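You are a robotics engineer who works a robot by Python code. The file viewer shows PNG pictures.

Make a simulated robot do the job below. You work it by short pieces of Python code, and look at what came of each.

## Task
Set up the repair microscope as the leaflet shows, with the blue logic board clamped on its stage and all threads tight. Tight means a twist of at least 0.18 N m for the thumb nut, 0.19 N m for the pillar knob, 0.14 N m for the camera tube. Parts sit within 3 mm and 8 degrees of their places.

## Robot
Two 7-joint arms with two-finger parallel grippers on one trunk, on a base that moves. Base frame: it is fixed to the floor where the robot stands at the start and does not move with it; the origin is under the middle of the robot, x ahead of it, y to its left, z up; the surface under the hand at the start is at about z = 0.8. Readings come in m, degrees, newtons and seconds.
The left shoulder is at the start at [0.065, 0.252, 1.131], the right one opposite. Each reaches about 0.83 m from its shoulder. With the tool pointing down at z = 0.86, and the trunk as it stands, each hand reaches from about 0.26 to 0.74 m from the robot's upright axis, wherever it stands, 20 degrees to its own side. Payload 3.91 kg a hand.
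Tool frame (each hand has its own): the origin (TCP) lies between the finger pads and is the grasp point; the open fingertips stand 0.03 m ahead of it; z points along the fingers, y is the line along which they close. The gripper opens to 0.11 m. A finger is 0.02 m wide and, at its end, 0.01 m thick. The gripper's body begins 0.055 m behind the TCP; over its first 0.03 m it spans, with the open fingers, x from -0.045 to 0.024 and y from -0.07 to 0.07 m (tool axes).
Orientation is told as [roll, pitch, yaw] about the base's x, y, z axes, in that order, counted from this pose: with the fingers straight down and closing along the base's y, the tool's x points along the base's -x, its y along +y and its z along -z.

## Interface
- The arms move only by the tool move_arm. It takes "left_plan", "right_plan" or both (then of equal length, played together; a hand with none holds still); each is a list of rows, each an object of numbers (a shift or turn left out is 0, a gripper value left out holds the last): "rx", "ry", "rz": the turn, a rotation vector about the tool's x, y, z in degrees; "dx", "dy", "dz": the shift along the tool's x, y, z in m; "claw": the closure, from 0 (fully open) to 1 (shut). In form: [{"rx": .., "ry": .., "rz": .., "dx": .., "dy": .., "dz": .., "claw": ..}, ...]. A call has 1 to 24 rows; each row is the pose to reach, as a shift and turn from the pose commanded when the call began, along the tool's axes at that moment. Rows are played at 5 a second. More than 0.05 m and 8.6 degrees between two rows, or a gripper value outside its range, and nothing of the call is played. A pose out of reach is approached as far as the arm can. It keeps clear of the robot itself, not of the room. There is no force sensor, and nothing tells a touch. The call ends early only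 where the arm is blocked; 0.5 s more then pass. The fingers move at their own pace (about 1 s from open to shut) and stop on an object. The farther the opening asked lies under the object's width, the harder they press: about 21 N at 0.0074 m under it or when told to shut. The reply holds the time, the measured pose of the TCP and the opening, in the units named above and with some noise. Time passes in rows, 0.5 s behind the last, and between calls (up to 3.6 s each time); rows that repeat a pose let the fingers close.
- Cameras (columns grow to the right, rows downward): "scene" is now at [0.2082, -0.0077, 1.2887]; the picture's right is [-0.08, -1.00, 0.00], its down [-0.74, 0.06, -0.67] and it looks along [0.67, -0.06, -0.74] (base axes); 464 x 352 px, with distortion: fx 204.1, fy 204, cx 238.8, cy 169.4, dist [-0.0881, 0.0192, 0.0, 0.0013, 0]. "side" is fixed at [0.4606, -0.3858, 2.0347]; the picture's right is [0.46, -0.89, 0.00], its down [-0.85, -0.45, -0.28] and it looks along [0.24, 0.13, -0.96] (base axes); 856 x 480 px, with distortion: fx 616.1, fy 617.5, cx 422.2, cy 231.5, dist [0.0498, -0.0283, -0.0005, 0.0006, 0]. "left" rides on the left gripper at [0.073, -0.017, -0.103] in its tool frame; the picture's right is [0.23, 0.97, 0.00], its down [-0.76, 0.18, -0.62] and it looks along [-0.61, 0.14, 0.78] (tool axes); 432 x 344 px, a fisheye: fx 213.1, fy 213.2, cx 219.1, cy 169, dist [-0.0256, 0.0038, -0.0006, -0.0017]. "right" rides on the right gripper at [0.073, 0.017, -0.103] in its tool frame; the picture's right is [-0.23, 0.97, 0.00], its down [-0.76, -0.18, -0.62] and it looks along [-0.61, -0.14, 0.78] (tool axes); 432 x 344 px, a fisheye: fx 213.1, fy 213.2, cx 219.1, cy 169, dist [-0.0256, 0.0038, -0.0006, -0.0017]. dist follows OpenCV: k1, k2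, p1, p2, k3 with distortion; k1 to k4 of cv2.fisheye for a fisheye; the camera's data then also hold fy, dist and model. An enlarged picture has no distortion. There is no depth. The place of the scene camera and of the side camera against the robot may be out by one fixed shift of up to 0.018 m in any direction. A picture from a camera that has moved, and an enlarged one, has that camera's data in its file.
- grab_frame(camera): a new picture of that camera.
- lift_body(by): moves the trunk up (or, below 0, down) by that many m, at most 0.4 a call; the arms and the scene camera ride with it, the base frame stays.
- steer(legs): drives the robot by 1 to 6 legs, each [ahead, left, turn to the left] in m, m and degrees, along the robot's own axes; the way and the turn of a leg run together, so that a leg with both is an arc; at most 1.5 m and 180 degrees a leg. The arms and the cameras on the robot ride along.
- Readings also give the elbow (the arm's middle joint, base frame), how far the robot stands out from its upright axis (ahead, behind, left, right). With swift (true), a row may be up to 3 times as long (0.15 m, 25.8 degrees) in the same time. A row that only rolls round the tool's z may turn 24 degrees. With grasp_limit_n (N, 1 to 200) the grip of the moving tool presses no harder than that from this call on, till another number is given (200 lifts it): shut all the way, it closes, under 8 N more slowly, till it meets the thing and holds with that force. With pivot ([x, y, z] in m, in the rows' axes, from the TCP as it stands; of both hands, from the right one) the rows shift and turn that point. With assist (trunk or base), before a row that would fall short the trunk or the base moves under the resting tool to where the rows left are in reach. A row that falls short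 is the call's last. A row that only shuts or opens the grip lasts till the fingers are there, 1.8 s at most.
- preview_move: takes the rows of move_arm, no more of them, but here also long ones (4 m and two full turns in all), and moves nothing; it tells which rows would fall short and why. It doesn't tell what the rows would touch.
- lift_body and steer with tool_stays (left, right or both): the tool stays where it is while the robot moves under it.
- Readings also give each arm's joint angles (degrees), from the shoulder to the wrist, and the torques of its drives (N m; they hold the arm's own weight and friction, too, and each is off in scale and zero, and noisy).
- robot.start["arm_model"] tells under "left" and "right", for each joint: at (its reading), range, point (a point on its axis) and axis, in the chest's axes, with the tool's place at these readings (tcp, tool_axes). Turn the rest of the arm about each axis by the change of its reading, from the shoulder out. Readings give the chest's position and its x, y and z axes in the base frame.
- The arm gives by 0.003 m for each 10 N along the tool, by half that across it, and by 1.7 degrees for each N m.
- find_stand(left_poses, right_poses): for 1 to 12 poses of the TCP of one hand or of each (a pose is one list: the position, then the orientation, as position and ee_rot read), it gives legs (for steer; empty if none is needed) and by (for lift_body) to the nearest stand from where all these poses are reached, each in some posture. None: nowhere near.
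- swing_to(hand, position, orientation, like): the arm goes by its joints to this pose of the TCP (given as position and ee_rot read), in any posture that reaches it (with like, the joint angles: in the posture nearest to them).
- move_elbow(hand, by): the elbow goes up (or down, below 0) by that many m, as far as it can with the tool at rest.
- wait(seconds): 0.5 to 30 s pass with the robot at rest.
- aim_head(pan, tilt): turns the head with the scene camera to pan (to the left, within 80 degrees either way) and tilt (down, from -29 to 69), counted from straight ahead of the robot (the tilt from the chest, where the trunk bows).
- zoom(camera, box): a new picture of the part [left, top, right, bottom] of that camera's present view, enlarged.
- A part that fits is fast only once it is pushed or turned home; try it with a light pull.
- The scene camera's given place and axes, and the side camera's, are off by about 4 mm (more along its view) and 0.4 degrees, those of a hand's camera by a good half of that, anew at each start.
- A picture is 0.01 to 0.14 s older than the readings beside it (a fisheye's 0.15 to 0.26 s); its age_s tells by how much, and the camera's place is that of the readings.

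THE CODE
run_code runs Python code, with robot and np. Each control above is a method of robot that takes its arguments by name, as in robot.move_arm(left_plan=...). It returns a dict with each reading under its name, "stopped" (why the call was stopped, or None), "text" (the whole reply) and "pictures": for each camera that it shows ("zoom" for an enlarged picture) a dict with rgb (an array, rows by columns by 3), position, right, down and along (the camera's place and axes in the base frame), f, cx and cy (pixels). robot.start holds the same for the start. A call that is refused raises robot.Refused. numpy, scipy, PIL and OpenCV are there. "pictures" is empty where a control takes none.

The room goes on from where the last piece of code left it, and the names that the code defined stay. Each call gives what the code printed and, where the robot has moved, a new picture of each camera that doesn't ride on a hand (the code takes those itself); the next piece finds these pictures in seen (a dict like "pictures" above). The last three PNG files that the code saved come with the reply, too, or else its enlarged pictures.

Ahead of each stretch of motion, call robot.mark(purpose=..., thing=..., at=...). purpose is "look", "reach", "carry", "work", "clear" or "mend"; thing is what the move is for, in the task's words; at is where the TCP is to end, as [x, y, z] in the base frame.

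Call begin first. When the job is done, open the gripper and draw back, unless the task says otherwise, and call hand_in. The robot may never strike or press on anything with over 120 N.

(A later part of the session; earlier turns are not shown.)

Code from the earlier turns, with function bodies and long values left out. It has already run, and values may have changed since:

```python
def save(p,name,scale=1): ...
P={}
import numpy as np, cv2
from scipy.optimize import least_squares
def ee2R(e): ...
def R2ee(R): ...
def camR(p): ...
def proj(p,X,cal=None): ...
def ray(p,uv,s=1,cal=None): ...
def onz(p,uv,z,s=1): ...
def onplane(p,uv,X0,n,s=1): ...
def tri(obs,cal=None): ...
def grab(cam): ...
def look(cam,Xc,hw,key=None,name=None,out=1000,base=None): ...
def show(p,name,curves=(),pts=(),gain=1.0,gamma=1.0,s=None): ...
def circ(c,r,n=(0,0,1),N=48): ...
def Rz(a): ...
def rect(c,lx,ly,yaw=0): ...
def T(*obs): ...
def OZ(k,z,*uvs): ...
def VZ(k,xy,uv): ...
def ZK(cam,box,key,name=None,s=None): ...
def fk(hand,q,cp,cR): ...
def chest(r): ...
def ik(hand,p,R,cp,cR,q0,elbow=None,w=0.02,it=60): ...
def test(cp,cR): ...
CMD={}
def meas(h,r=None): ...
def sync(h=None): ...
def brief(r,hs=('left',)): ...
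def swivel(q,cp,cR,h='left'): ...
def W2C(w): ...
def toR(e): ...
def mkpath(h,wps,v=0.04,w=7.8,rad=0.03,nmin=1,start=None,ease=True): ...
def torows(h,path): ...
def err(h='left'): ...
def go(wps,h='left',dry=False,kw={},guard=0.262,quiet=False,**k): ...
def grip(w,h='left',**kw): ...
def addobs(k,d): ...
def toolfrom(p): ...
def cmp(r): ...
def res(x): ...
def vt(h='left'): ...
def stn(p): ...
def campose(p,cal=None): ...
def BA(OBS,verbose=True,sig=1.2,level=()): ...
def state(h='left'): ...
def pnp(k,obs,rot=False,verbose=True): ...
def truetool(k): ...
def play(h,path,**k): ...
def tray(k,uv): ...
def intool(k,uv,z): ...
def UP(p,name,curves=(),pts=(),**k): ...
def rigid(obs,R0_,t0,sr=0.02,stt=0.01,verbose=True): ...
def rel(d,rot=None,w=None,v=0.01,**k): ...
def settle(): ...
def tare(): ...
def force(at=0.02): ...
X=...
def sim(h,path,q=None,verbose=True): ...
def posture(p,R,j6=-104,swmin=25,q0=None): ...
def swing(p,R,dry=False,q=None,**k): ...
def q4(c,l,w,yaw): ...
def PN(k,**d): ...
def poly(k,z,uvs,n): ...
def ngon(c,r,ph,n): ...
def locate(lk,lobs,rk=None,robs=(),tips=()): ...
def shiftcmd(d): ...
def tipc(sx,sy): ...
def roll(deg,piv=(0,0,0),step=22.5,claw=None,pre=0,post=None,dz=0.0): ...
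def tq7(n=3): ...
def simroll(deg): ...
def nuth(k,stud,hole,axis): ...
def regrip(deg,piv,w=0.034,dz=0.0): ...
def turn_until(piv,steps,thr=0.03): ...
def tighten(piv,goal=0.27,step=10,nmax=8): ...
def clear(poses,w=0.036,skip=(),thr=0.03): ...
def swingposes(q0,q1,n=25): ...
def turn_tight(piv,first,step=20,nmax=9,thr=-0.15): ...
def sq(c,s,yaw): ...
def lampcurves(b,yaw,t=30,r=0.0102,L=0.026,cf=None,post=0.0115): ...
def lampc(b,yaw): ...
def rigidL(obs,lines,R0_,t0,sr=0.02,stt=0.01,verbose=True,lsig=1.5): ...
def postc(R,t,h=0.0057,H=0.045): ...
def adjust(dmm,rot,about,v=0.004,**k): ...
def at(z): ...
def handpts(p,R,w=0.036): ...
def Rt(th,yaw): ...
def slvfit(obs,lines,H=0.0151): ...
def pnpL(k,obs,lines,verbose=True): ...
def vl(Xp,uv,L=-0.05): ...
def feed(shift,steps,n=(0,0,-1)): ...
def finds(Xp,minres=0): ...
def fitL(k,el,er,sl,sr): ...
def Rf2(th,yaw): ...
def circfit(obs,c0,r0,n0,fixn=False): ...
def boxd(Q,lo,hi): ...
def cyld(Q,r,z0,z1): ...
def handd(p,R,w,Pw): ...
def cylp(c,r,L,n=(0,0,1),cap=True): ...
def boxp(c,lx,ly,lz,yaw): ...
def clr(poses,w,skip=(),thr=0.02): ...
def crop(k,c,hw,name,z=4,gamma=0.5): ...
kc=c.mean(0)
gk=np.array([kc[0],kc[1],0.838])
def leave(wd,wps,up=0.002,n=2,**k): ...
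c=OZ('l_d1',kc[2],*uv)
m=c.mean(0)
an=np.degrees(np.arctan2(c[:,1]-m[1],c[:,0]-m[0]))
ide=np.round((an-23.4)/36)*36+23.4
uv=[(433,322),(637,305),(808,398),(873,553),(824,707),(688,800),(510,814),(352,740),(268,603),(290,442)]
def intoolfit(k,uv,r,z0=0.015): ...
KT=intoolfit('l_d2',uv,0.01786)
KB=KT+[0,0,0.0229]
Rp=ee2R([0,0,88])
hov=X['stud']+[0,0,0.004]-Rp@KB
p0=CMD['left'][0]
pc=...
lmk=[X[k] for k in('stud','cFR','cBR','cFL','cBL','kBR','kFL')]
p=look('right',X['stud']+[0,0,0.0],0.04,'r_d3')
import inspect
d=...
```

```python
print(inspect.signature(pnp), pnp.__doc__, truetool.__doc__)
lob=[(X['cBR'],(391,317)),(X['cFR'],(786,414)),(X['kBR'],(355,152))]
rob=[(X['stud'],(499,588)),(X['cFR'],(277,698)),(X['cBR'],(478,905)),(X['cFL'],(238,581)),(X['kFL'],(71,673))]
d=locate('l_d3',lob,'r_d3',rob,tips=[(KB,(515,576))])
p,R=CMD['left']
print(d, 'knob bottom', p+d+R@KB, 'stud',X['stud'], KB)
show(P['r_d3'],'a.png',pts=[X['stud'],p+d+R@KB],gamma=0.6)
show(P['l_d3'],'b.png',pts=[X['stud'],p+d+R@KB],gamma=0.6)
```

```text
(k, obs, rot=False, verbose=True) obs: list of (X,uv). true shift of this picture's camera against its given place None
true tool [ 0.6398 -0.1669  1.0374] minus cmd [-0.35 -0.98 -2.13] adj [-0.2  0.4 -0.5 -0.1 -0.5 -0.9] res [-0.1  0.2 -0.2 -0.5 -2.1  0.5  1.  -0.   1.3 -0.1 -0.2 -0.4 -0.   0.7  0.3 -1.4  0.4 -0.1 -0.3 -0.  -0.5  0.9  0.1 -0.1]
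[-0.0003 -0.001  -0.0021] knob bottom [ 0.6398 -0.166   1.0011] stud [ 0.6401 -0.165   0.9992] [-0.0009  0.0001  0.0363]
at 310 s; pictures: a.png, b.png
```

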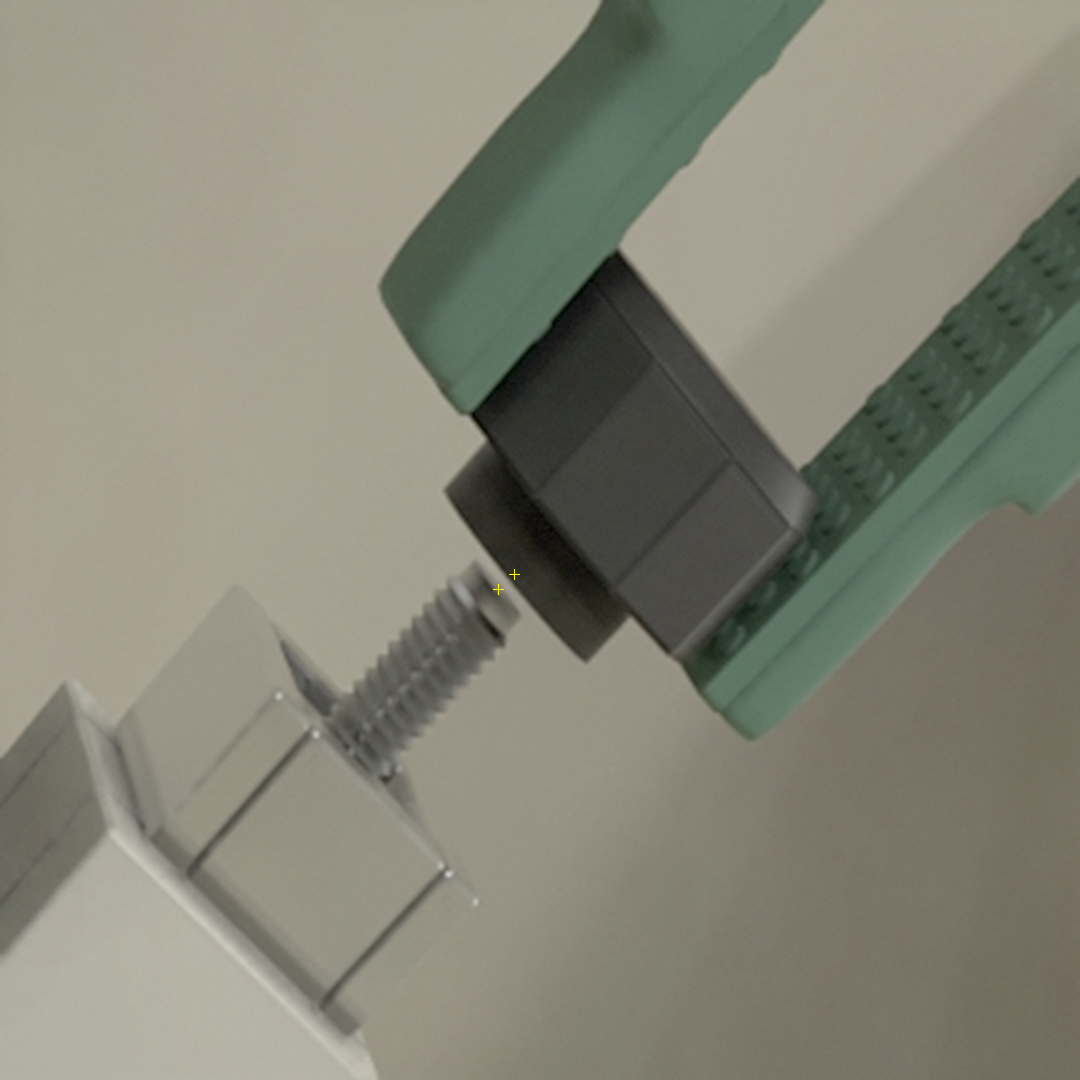

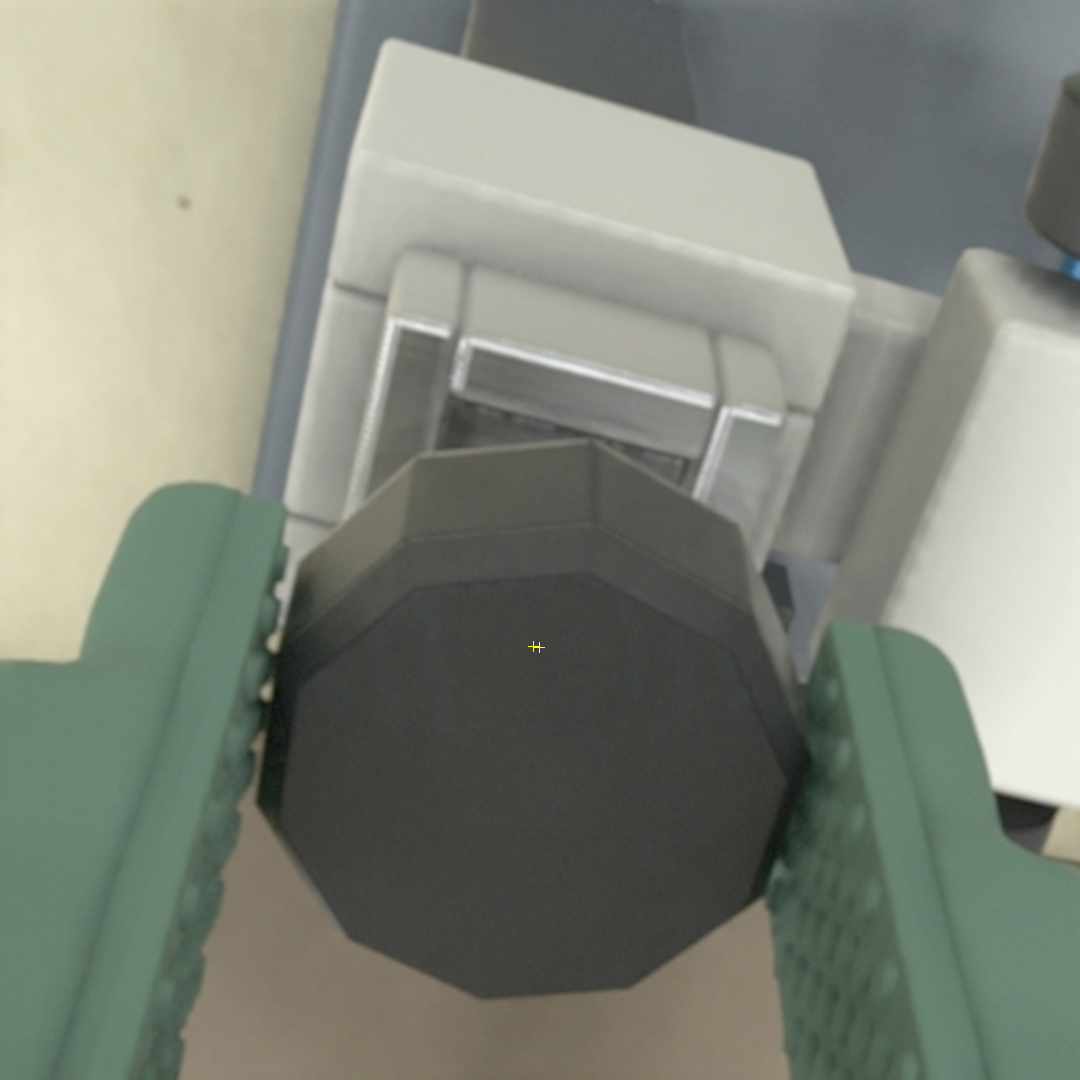

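```python
p,R=CMD['left']
robot.mark(purpose='carry',thing='pillar knob',at=[0.6404,-0.165,1.024])
tare()
print(feed([0.3,0.9,0],[0.3,1.5,3.5,6,8]))
print(CMD['left'][0])
```

```text
left t 311.1 pos [0.6399, -0.1641, 1.0348] rot [-0.1, 0.2, 88.0] w 0.0391 
  q [83.4, 30.6, -73.4, 106.2, 78.0, -100.9, 160.2] tq [12.91, 1.46, 8.22, 1.18, 0.06, -0.09, 0.16] elb [0.5191, 0.1169, 1.1713]
  err mm [-0.54  0.89  3.27] deg [-0.2  -0.09  0.  ]
  hand pushes with F [-0.5  2.1 -1.4] M [-0.08 -0.21  0.06] dtq [-1.07  1.18 -0.25 -0.07 -0.24 -0.32  0.06]
[-0.5065  2.1297 -1.3691 -0.0799 -0.2053  0.0593]
[ 0.6404 -0.165   1.0315]
at 311 s; pictures: scene, side
```

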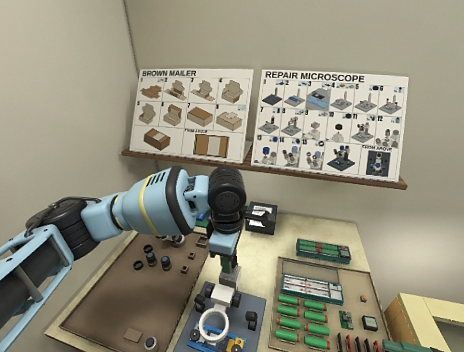

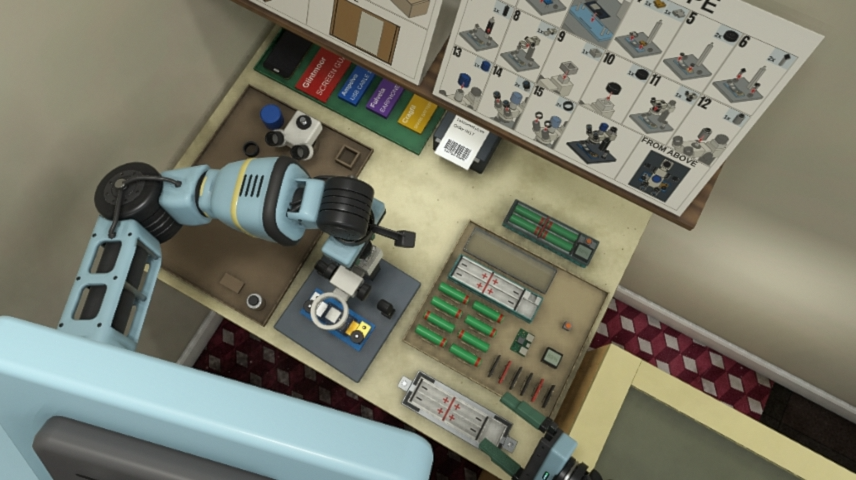

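```python
settle()
p=look('right',X['stud'],0.035,'r_d4')
pp,R=CMD['left']
show(P['r_d4'],'a.png',pts=[X['stud'],pp+R@KB],gamma=0.6)
print(state())
print(force())
```

```text
cam-cmd [-0.9  0.3  1.4] [-0.32 -0.11  0.11] read-cmd [-0.5  0.9  3.2]
None
  hand pushes with F [-0.8  2.3 -1.1] M [-0.04 -0.11  0.03] dtq [-0.72  1.14 -0.51 -0.09 -0.09 -0.44  0.03]
[-0.8376  2.3202 -1.078  -0.0428 -0.1109  0.0295]
at 312 s; pictures: scene, side, a.png
```

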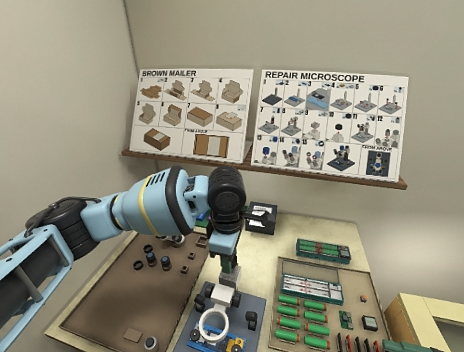

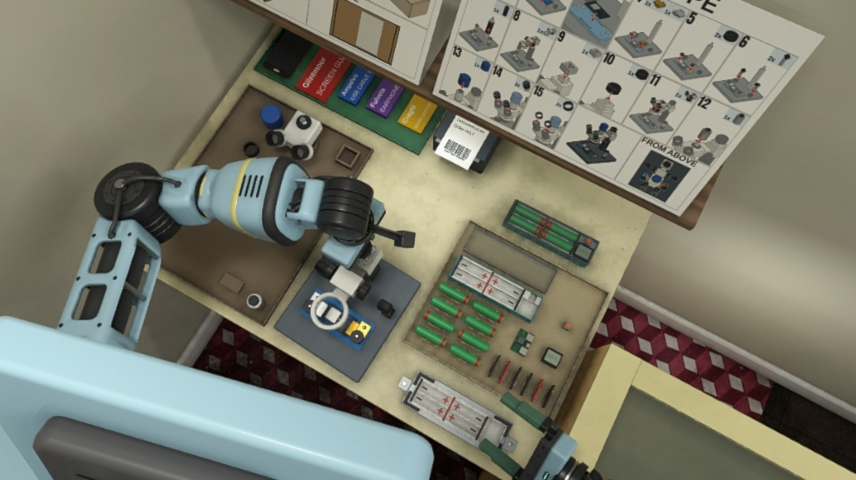

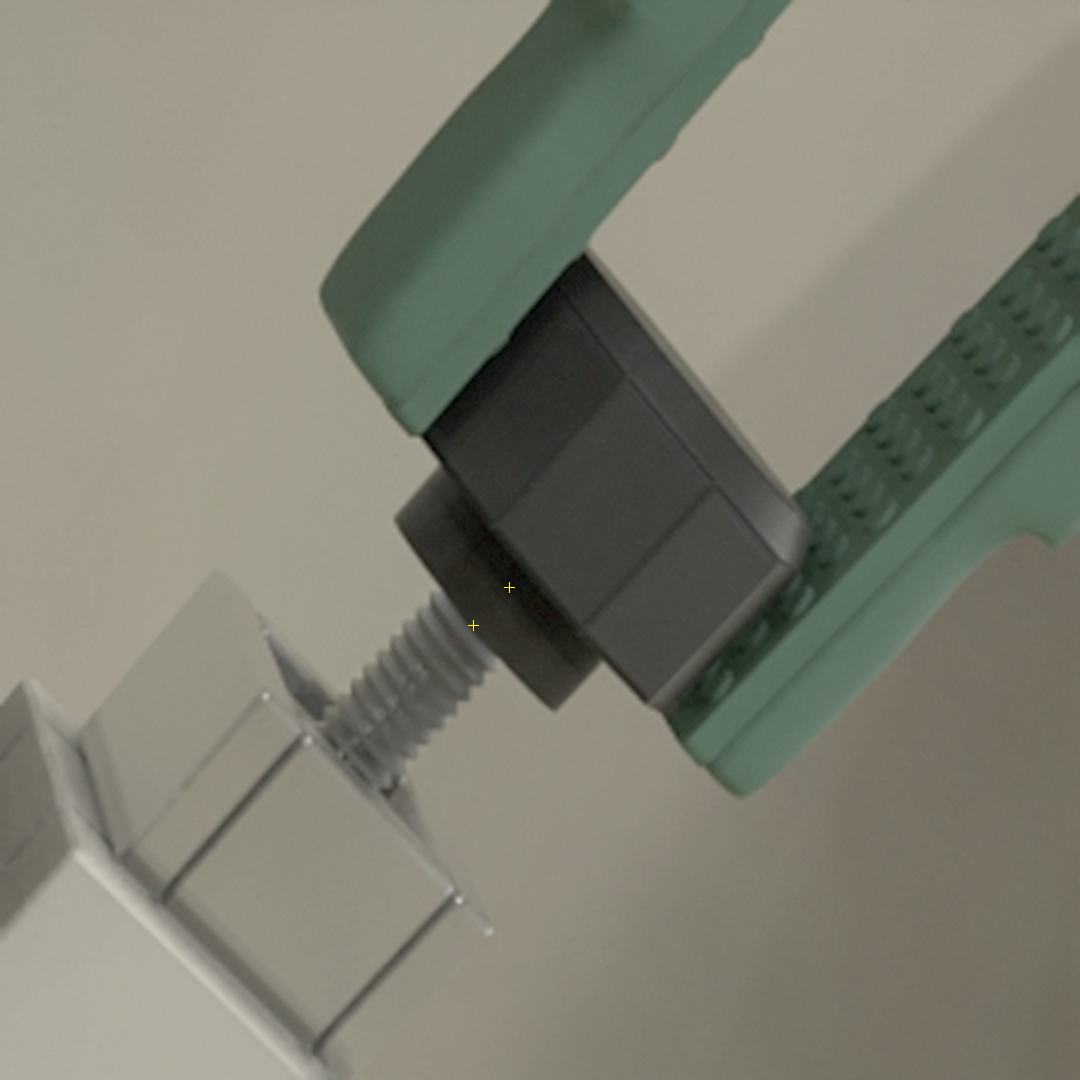

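```python
F=feed([0,0,0],[2,4,6,7]);print(CMD['left'][0])
if F[2]>-5:
    F=feed([0,0,0],[1.5,3]);print(CMD['left'][0])
settle()
p=look('right',X['stud'],0.035,'r_d5')
pp,R=CMD['left']
show(P['r_d5'],'a.png',pts=[X['stud'],pp+R@KB],gamma=0.6)
force()
```

```text
left t 312.6 pos [0.6402, -0.1647, 1.0264] rot [0.1, 0.3, 87.9] w 0.0394 
  q [82.7, 30.5, -73.8, 105.7, 77.4, -100.4, 159.8] tq [14.42, 2.25, 8.76, 0.18, -0.37, -0.06, 0.09] elb [0.5233, 0.115, 1.1652]
  err mm [-0.24  0.29  1.87] deg [-0.3   0.11 -0.1 ]
  hand pushes with F [ 2.8  3.1 -0.2] M [-0.15  0.03 -0.01] dtq [ 0.44  1.97  0.29 -1.07 -0.67 -0.29 -0.01]
[ 0.6404 -0.165   1.0245]
left t 313.2 pos [0.6401, -0.1646, 1.0263] rot [0.1, 0.4, 87.9] w 0.039 
  q [82.6, 30.5, -73.8, 105.7, 77.3, -100.3, 159.7] tq [10.65, 2.23, 6.32, 0.49, -0.28, 0.1, 0.11] elb [0.5233, 0.115, 1.1652]
  err mm [-0.34  0.39  4.77] deg [-0.4   0.11 -0.1 ]
  hand pushes with F [ 0.9  2.4 -8.1] M [-0.19 -0.29  0.01] dtq [-3.33  1.95 -2.15 -0.76 -0.58 -0.13  0.01]
[ 0.6404 -0.165   1.0215]
  hand pushes with F [ 1.5  1.7 -7.5] M [-0.02 -0.21  0.05] dtq [-2.57  1.5  -2.23 -0.94 -0.62 -0.16  0.05]
at 314 s; pictures: scene, side, a.png
```

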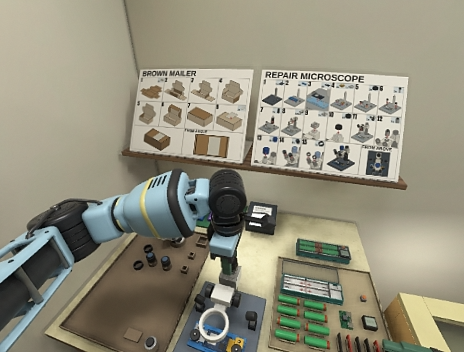

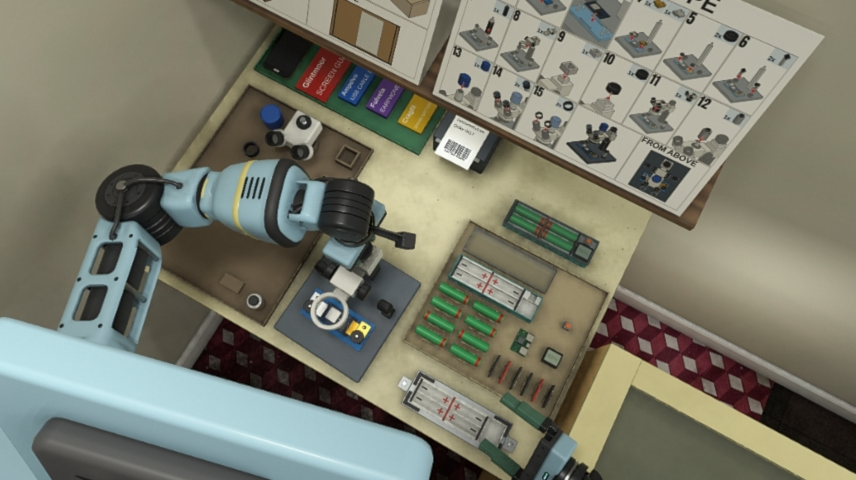

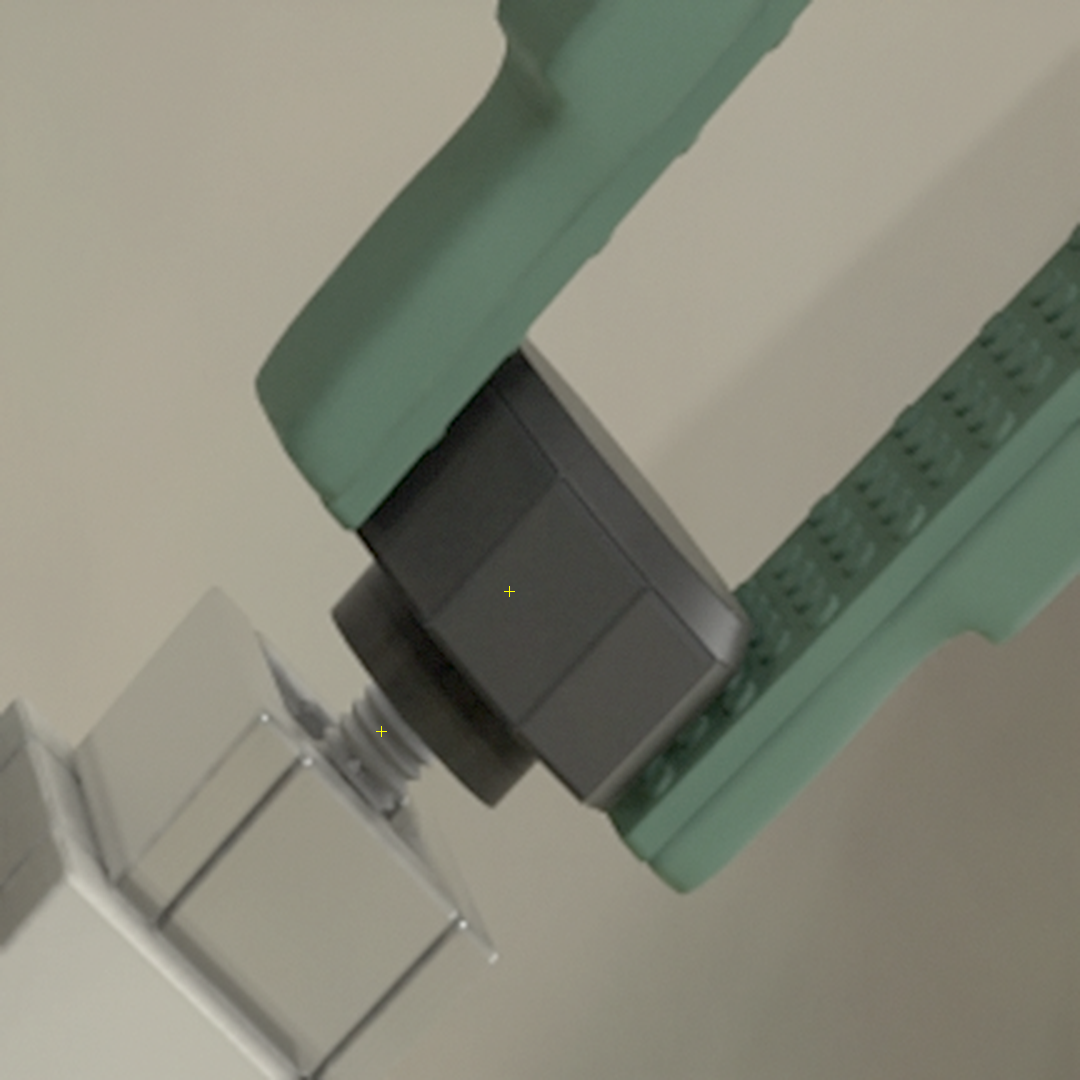

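```python
PIV=(-0.0009,0.0,0)
print(simroll(324))
robot.mark(purpose='work',thing='pillar knob',at=[0.6404,-0.165,1.0205])
r=roll(324,PIV,step=23.6,dz=0.001)
settle()
p=look('right',X['stud'],0.035,'r_d6')
pp,R=CMD['left']
show(P['r_d6'],'a.png',pts=[X['stud'],pp+R@KB],gamma=0.6)
force();print(CMD['left'][0])
```

```text
sim left rows 23 err 0.0000 elbow ymax 0.121 zmin 1.164 end [0.526 0.121 1.219] q [  94.   32.  -89.  106.   85.  -89. -162.] j6 -100..-89 j7 -162..160 j2min 30
(array([  94.4177,   31.8928,  -89.1049,  105.6193,   84.6519,  -89.2119, -162.2874]), np.float64(4.710277376051325e-16), array([[0.5184, 0.1144, 1.1636],
       [0.519 , 0.1153, 1.1674],
       [0.5196, 0.1161, 1.171 ],
       [0.5202, 0.1168, 1.1744],
       [0.5207, 0.1174, 1.1777],
       [0.5211, 0.118 , 1.1809],
       [0.5216, 0.1185, 1.1839],
       [0.522 , 0.1189, 1.1868],
       [0.5223, 0.1193, 1.1896],
       [0.5227, 0.1197, 1.1922],
       [0.523 , 0.12  , 1.1948],
       [0.5233, 0.1203, 1.1973],
       [0.5236, 0.1205, 1.1996],
       [0.5239, 0.1207, 1.2019],
       [0.5241, 0.1208, 1.2041],
       [0.5244, 0.121 , 1.2062],
       [0.5246, 0.1211, 1.2082],
       [0.5248, 0.1212, 1.2101],
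       [0.525 , 0.1212, 1.2119],
       [0.5252, 0.1213, 1.2137],
       [0.5254, 0.1213, 1.2154],
       [0.5255, 0.1214, 1.2171],
       [0.5257, 0.1214, 1.2187]]))
roll 324 t 317.0 pos [0.6405, -0.1648, 1.0243] yaw 124.4 w 0.039 j7 -162.1 tq7 0.04 err [-0.5  0.   3.8] [-0.14  0.03  0.4 ]
  hand pushes with F [ 5.6 -1.2 -7.7] M [ 0.12  0.43 -0.03] dtq [-2.32 -0.14 -1.82 -2.02 -0.65  0.3  -0.03]
[ 0.641  -0.1648  1.0205]
at 317 s; pictures: scene, side, a.png
```

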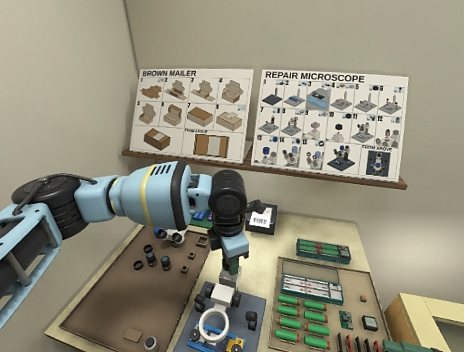

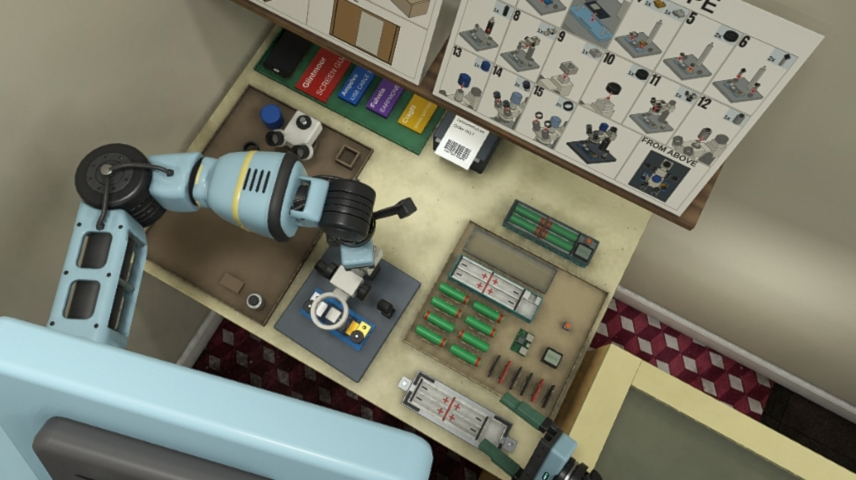

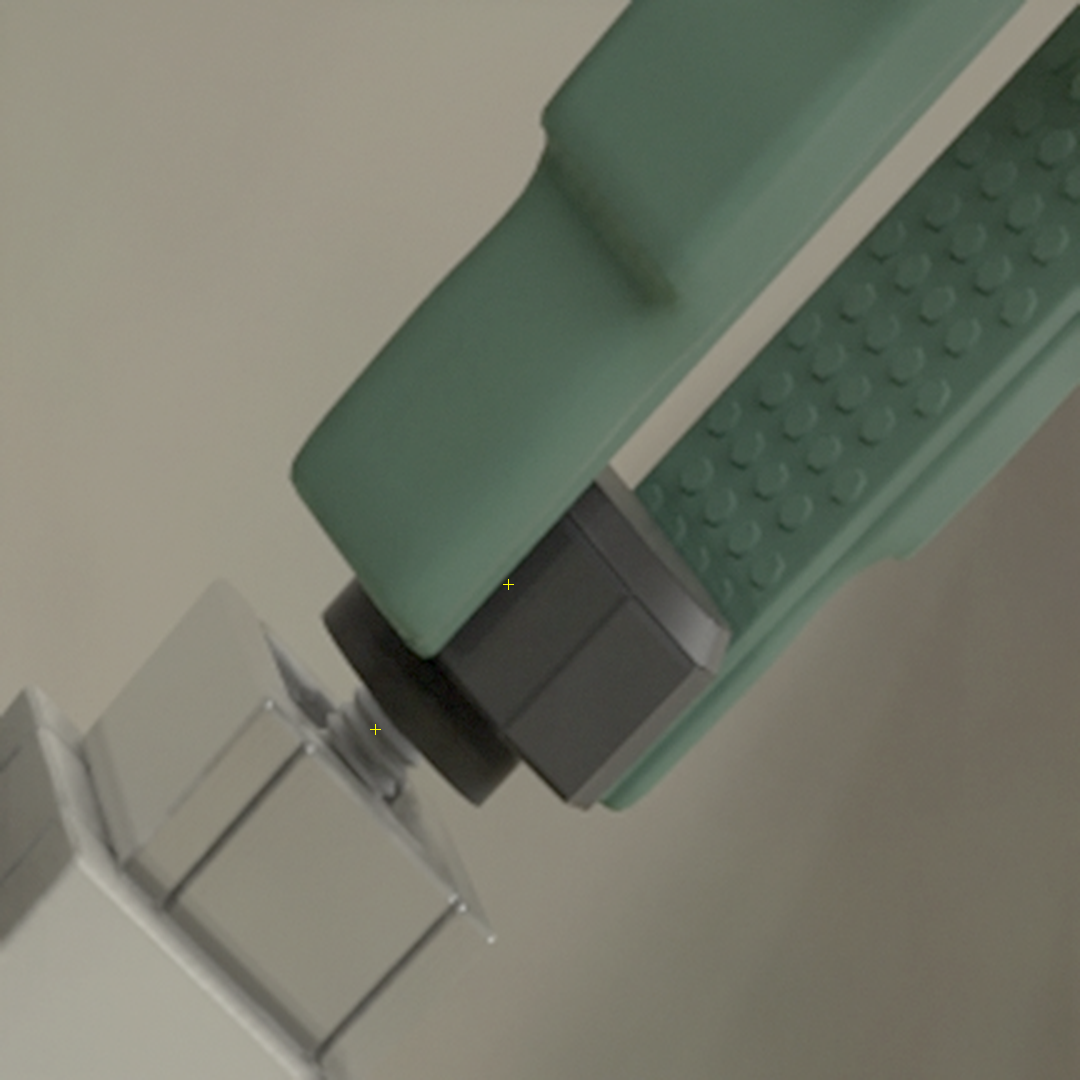

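```python
r=regrip(324,PIV,w=0.05,dz=-0.001)
r=roll(324,PIV,step=23.6,dz=0.0018)
settle()
p=look('right',X['stud'],0.035,'r_d7')
pp,R=CMD['left']
show(P['r_d7'],'a.png',pts=[X['stud'],pp+R@KB],gamma=0.6)
force();print(CMD['left'][0])
```

```text
roll -324 t 322.0 pos [0.6403, -0.1639, 1.0229] yaw 88.1 w 0.039 j7 159.9 tq7 0.12 err [-0.1  1.1  1.4] [-0.1  0.1  0.1]
roll 324 t 325.3 pos [0.6393, -0.1639, 1.0211] yaw 123.8 w 0.039 j7 -162.7 tq7 0.04 err [-1.7  0.9  1.4] [-0.06  0.08 -0.2 ]
  hand pushes with F [ 5.5 -2.4 -3.1] M [ 0.05  0.33 -0.04] dtq [-0.56 -0.57  0.18 -1.59 -0.64  0.64 -0.04]
[ 0.641  -0.1648  1.0197]
at 326 s; pictures: scene, side, a.png
```

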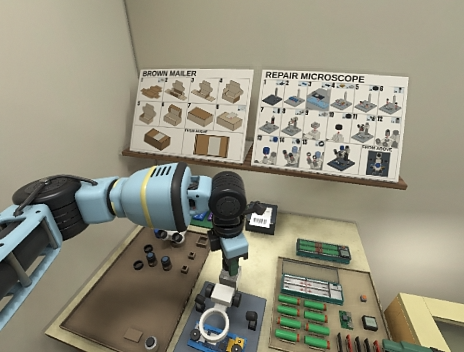

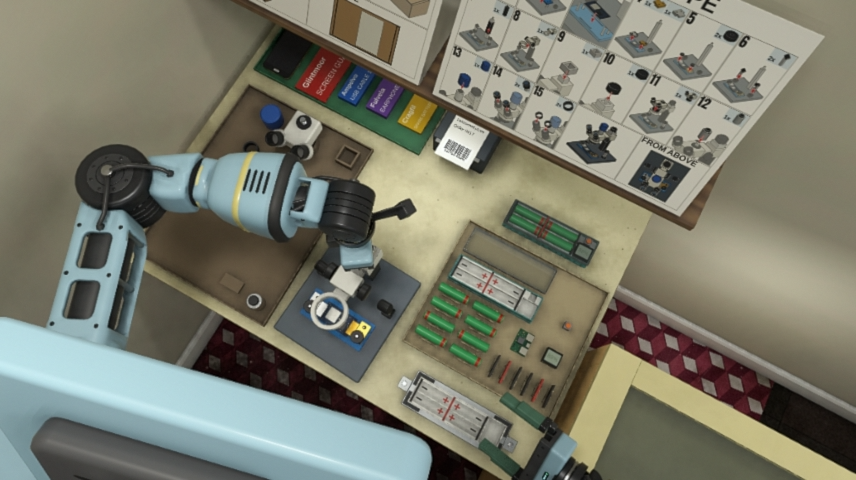

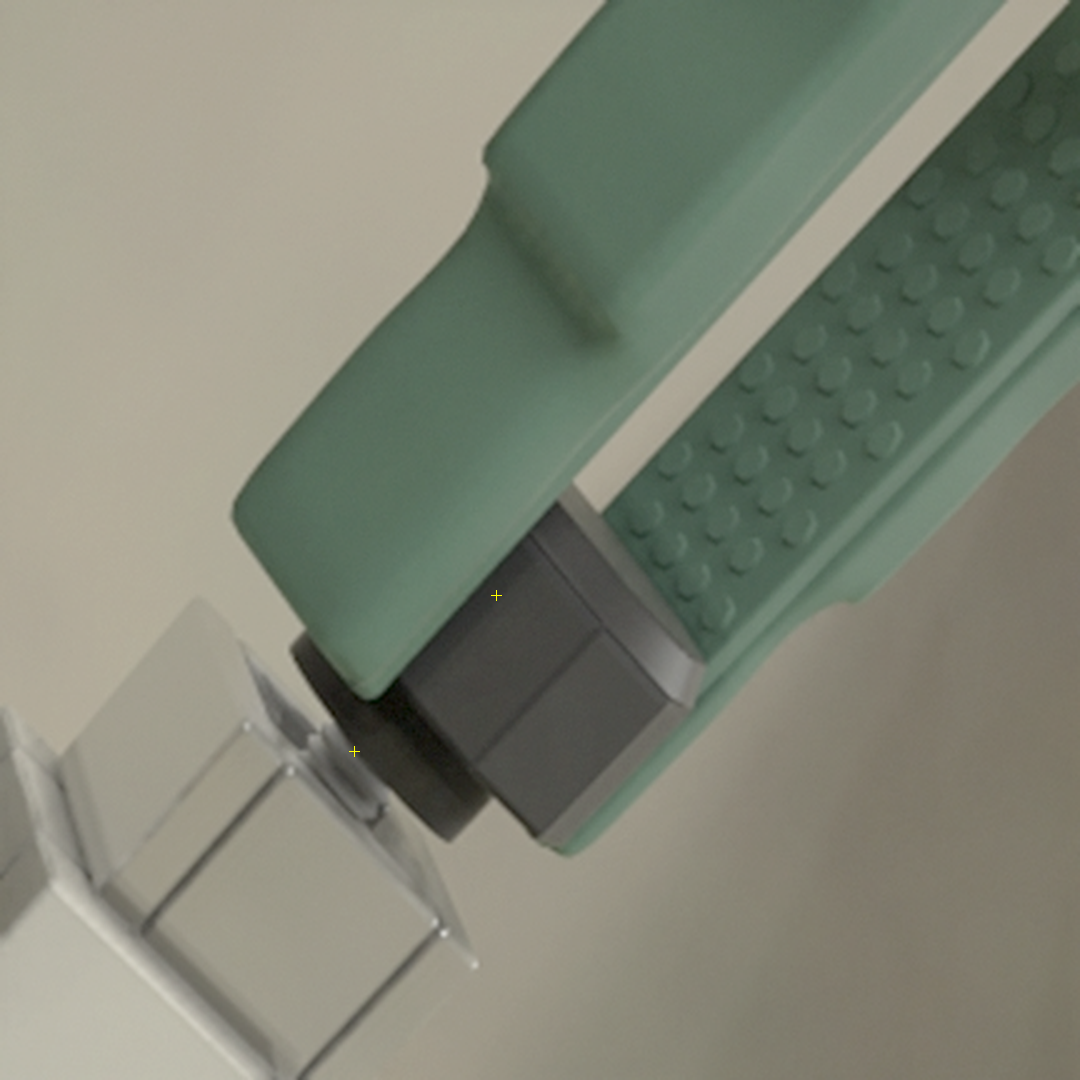

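```python
def gapof(k,obs,ends):
    pnp(k,obs,verbose=False)
    uv=np.mean(ends,0)
    def res(z): return proj(P[k],np.array([X['stud'][0],X['stud'][1],z[0]]))-uv
    return k
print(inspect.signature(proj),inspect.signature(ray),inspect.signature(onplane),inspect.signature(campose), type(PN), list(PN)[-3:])
r_=pnp('r_d7',[(X['cFR'],(247,725)),(X['cBR'],(475,966)),(X['cFL'],(200,597))])
print(r_)
print(X['cFR'],X['cBR'],X['cFL'],X['cBL'])
```

```text
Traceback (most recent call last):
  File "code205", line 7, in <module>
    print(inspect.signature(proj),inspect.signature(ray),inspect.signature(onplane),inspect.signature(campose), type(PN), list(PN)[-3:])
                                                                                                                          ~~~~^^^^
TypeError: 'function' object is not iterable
at 326 s; pictures: none, as the robot has not moved
```

```python
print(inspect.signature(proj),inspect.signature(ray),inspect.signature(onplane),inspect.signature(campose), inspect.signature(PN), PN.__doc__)
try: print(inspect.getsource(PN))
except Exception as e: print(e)
r_=pnp('r_d7',[(X['cFR'],(247,725)),(X['cBR'],(443,932)),(X['cFL'],(200,597))])
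print(r_)
print(X['cFR'],X['cBR'],X['cFL'],X['cBL'])
```

```text
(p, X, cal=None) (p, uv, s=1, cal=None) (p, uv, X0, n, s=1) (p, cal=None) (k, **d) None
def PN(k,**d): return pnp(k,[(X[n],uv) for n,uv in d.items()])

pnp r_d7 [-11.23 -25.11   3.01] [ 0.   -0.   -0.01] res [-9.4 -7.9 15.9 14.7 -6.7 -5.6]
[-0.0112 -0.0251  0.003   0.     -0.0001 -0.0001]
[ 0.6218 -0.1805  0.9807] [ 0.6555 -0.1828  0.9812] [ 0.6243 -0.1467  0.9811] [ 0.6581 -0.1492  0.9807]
at 326 s; pictures: none, as the robot has not moved
```

```python
def gapof(k,obs,ends):
    PN(k,**obs)
    uv=np.mean(ends,0)
    s=least_squares(lambda z: np.ravel(proj(P[k],np.array([X['stud'][0],X['stud'][1],z[0]])))-uv,[0.985])
    print(k,'bottom z',s.x,'gap mm',(s.x[0]-0.981)*1000,'res',s.fun)
gapof('r_d5',dict(cFR=(263,717),cBR=(494,958),cFL=(216,586)),[(331,613),(493,806)])
gapof('r_d6',dict(cFR=(268,704),cBR=(491,939),cFL=(221,577)),[(323,617),(479,805)])
gapof('r_d7',dict(cFR=(247,725),cBR=(475,966),cFL=(200,597)),[(291,652),(449,840)])
```

```text
pnp r_d5 [-2.25 -3.25 -0.22] [ 0.   -0.    0.02] res [-0.8  0.2  1.9  1.4 -1.2 -1.6]
r_d5 bottom z [0.9578] gap mm -23.177875979444096 res [-347.7401 -314.2159]
pnp r_d6 [-2.43 -4.04 -0.21] [ 0.01 -0.01  0.02] res [-1.9  0.6  2.6  1.6 -0.7 -2.1]
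r_d6 bottom z [0.9544] gap mm -26.612531313771946 res [-344.7499 -311.9928]
pnp r_d7 [-2.31 -3.49  0.3 ] [ 0.02 -0.01  0.03] res [-1.3  1.5  2.3  1.  -1.  -2.4]
r_d7 bottom z [0.9474] gap mm -33.59313937418562 res [-344.588  -312.1076]
at 326 s; pictures: none, as the robot has not moved
```

```python
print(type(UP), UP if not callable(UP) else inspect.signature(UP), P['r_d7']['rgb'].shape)
def gapof(k,obs,ends):
    d=PN(k,**obs)
    uv=np.mean(ends,0)*P[k]['rgb'].shape[0]/1080
    s=least_squares(lambda z: np.ravel(proj(P[k],np.array([X['stud'][0],X['stud'][1],z[0]])))-uv,[0.985])
    s2=least_squares(lambda z: np.ravel(proj(P[k],np.array([X['stud'][0],X['stud'][1],z[0]])-d[:3]))-uv,[0.985])
    print(k,'bottom z',s.x,s2.x,'res',s.fun,s2.fun)
gapof('r_d5',dict(cFR=(263,717),cBR=(494,958),cFL=(216,586)),[(331,613),(493,806)])
gapof('r_d6',dict(cFR=(268,704),cBR=(491,939),cFL=(221,577)),[(323,617),(479,805)])
gapof('r_d7',dict(cFR=(247,725),cBR=(475,966),cFL=(200,597)),[(291,652),(449,840)])
```

```text
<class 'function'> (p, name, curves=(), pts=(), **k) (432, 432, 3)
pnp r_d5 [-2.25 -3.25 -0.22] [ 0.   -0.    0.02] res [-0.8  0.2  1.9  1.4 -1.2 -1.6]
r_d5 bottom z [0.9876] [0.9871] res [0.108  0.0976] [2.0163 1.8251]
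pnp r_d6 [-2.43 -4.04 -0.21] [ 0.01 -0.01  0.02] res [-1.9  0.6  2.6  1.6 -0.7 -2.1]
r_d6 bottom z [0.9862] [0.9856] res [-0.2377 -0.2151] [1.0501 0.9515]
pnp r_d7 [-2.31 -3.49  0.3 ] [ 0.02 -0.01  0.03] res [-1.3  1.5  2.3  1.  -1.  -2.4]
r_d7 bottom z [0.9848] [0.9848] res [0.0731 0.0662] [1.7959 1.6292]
at 326 s; pictures: none, as the robot has not moved
```

```python
r=regrip(324,PIV,w=0.05,dz=-0.0005)
r=roll(324,PIV,step=23.6,dz=0.0014)
if r['left_joint torques'][6]>-0.08:
    r=regrip(324,PIV,w=0.05,dz=0)
    r=roll(288,PIV,step=23.6,dz=0.0012)
settle()
p=look('right',X['stud'],0.035,'r_d8')
pp,R=CMD['left']
show(P['r_d8'],'a.png',pts=[X['stud']],gamma=0.6)
force();print(CMD['left'][0])
```

```text
roll -324 t 330.3 pos [0.6408, -0.166, 1.0223] yaw 87.9 w 0.039 j7 160.1 tq7 0.13 err [ 0.4 -1.   2.1] [ 0.11  0.2  -0.1 ]
roll 324 t 333.7 pos [0.6402, -0.166, 1.0211] yaw 123.8 w 0.039 j7 -162.5 tq7 0.06 err [-0.8 -1.2  2.3] [-0.03  0.22 -0.2 ]
roll -324 t 338.2 pos [0.6409, -0.1651, 1.0196] yaw 87.9 w 0.039 j7 160.1 tq7 0.15 err [ 0.5 -0.1  0.8] [-0.09  0.2  -0.1 ]
roll 288 t 341.2 pos [0.6411, -0.1641, 1.0188] yaw 159.8 w 0.039 j7 -126.6 tq7 0.03 err [-0.2  0.3  1.2] [-0.25  0.2  -0.2 ]
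  hand pushes with F [3.1 2.3 1.5] M [ 0.11  0.36 -0.01] dtq [ 0.65  0.99  0.53 -1.49 -0.42 -0.53 -0.01]
[ 0.6413 -0.1644  1.0176]
at 342 s; pictures: scene, side, a.png
```

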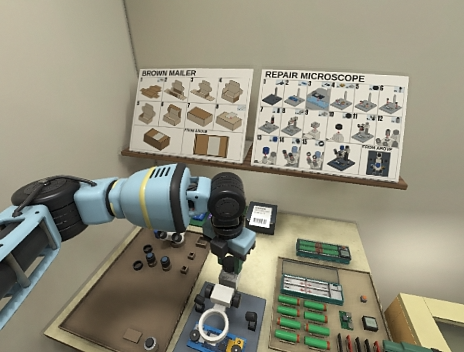

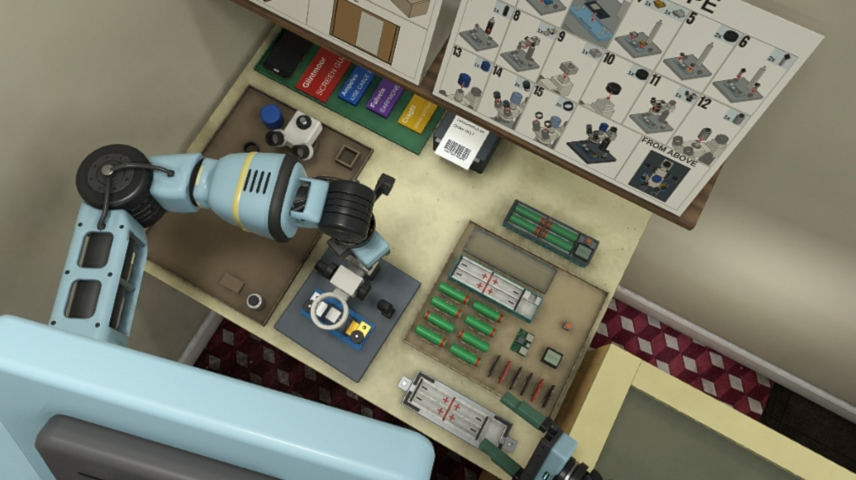

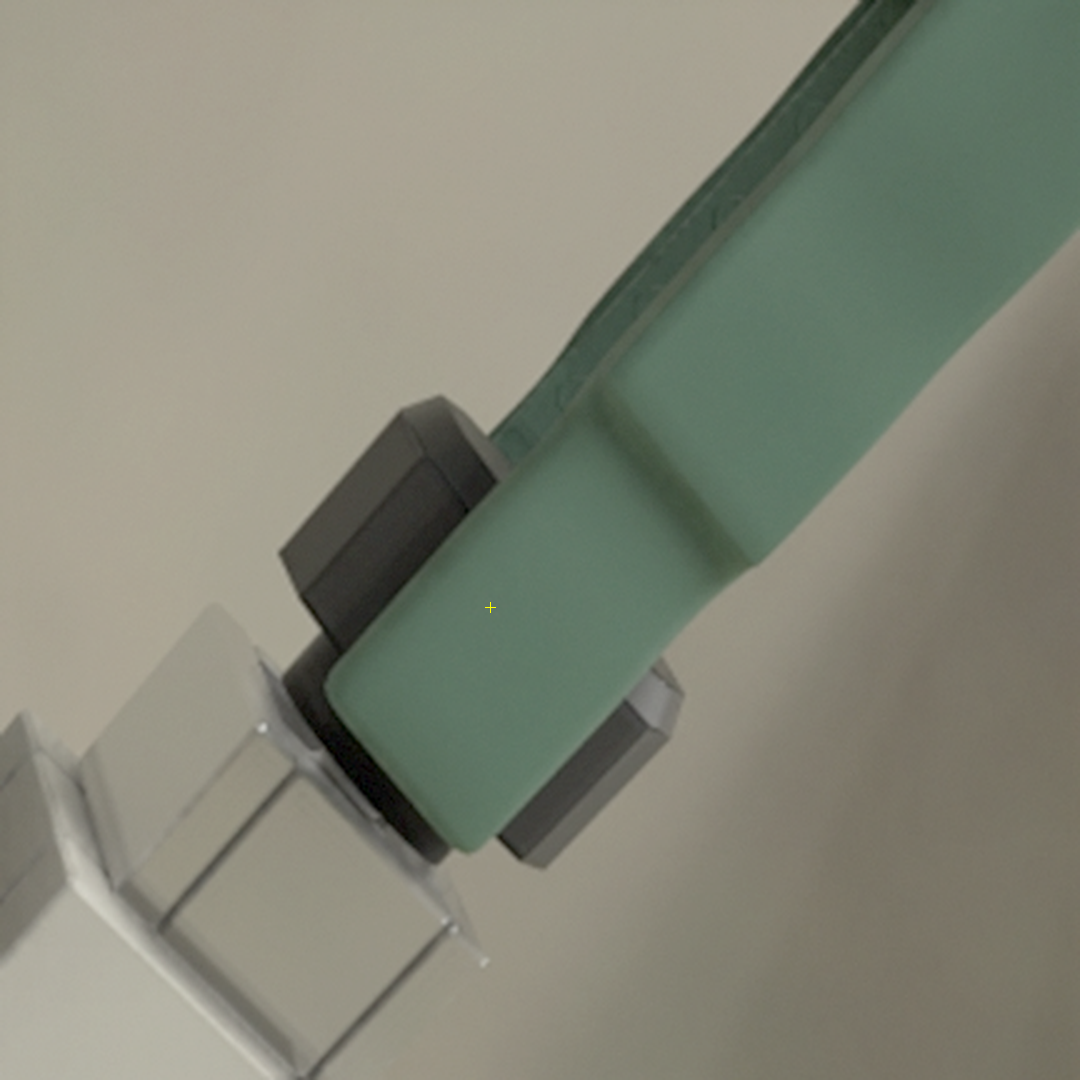

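```python
gapof('r_d8',dict(cFR=(261,727),cBR=(485,962),cFL=(214,602)),[(281,679),(437,863)])
crop('r_d8',(360,760),130,'a.png') if False else None
import inspect
p=look('right',np.array([0.6401,-0.165,0.982]),0.02,'r_d9')
show(P['r_d9'],'a.png',gamma=0.6)
```

```text
pnp r_d8 [-2.31 -2.18 -0.89] [0.02 0.01 0.02] res [-1.2  1.   0.8  1.3  0.4 -2.3]
r_d8 bottom z [0.9823] [0.9812] res [0.2725 0.2466] [3.6902 3.3501]
at 342 s; pictures: a.png
```

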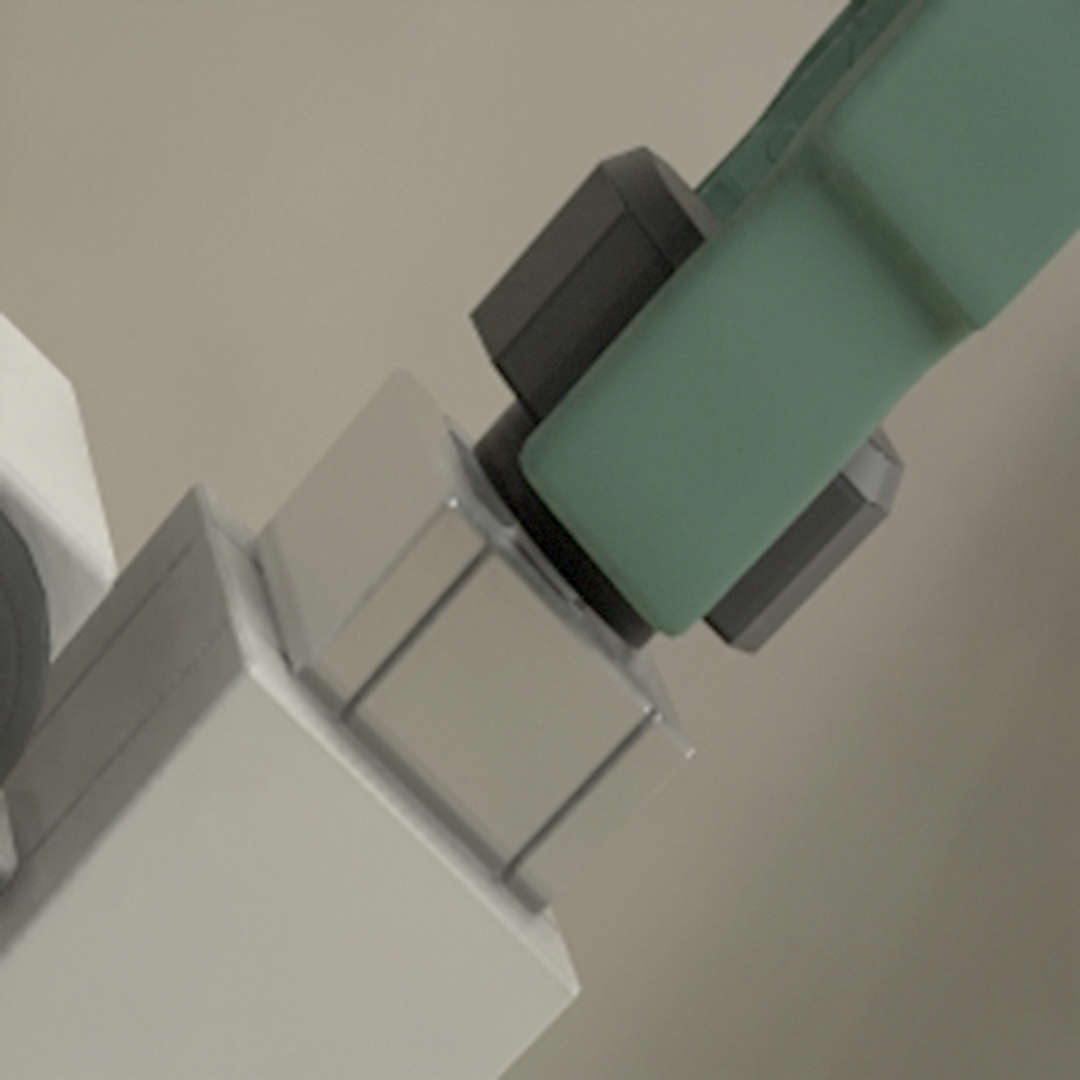

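```python
r=regrip(288,PIV,w=0.05,dz=0)
tot,ok=turn_tight(PIV,165,step=15,nmax=11,thr=-0.08)
print(tot,ok,tq7())
```

```text
roll -288 t 346.1 pos [0.641, -0.1641, 1.019] yaw 88.1 w 0.039 j7 160.0 tq7 0.18 err [0.6 0.9 1.4] [-0.19  0.21  0.1 ]
roll 165 t 348.0 pos [0.641, -0.1642, 1.0183] yaw -76.9 w 0.039 j7 -3.7 tq7 -0.16 err [ 0.7 -1.   0.7] [ 0.12 -0.07  0.1 ]
165 True [-0.12, -0.11, -0.07]
at 349 s; pictures: scene, side
```

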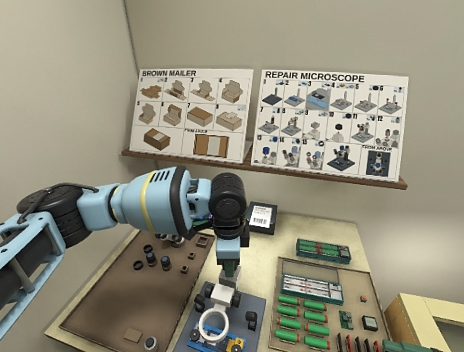

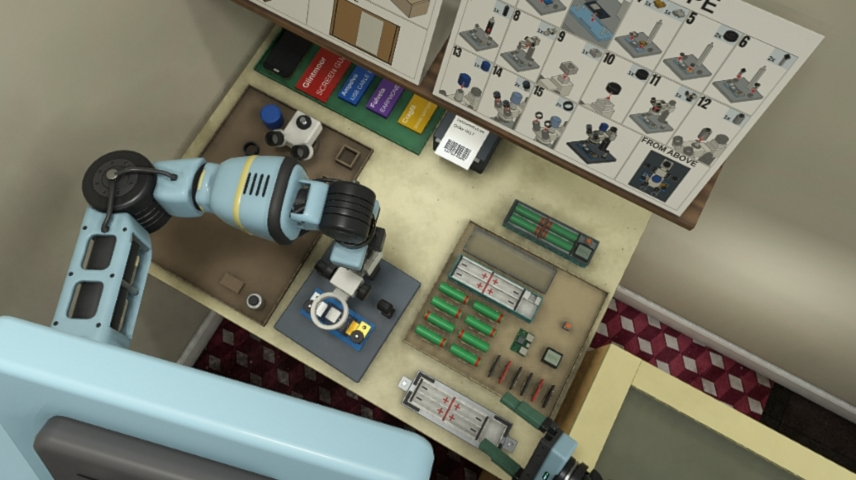

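```python
r=roll(10,PIV);print(tq7(4))
```

```text
roll 10 t 350.0 pos [0.6409, -0.1641, 1.0183] yaw -86.7 w 0.039 j7 -13.3 tq7 -0.24 err [ 0.5 -0.9  0.7] [-0.19 -0.11  0.3 ]
[-0.22, -0.21, -0.18, -0.2]
at 352 s; pictures: scene, side
```

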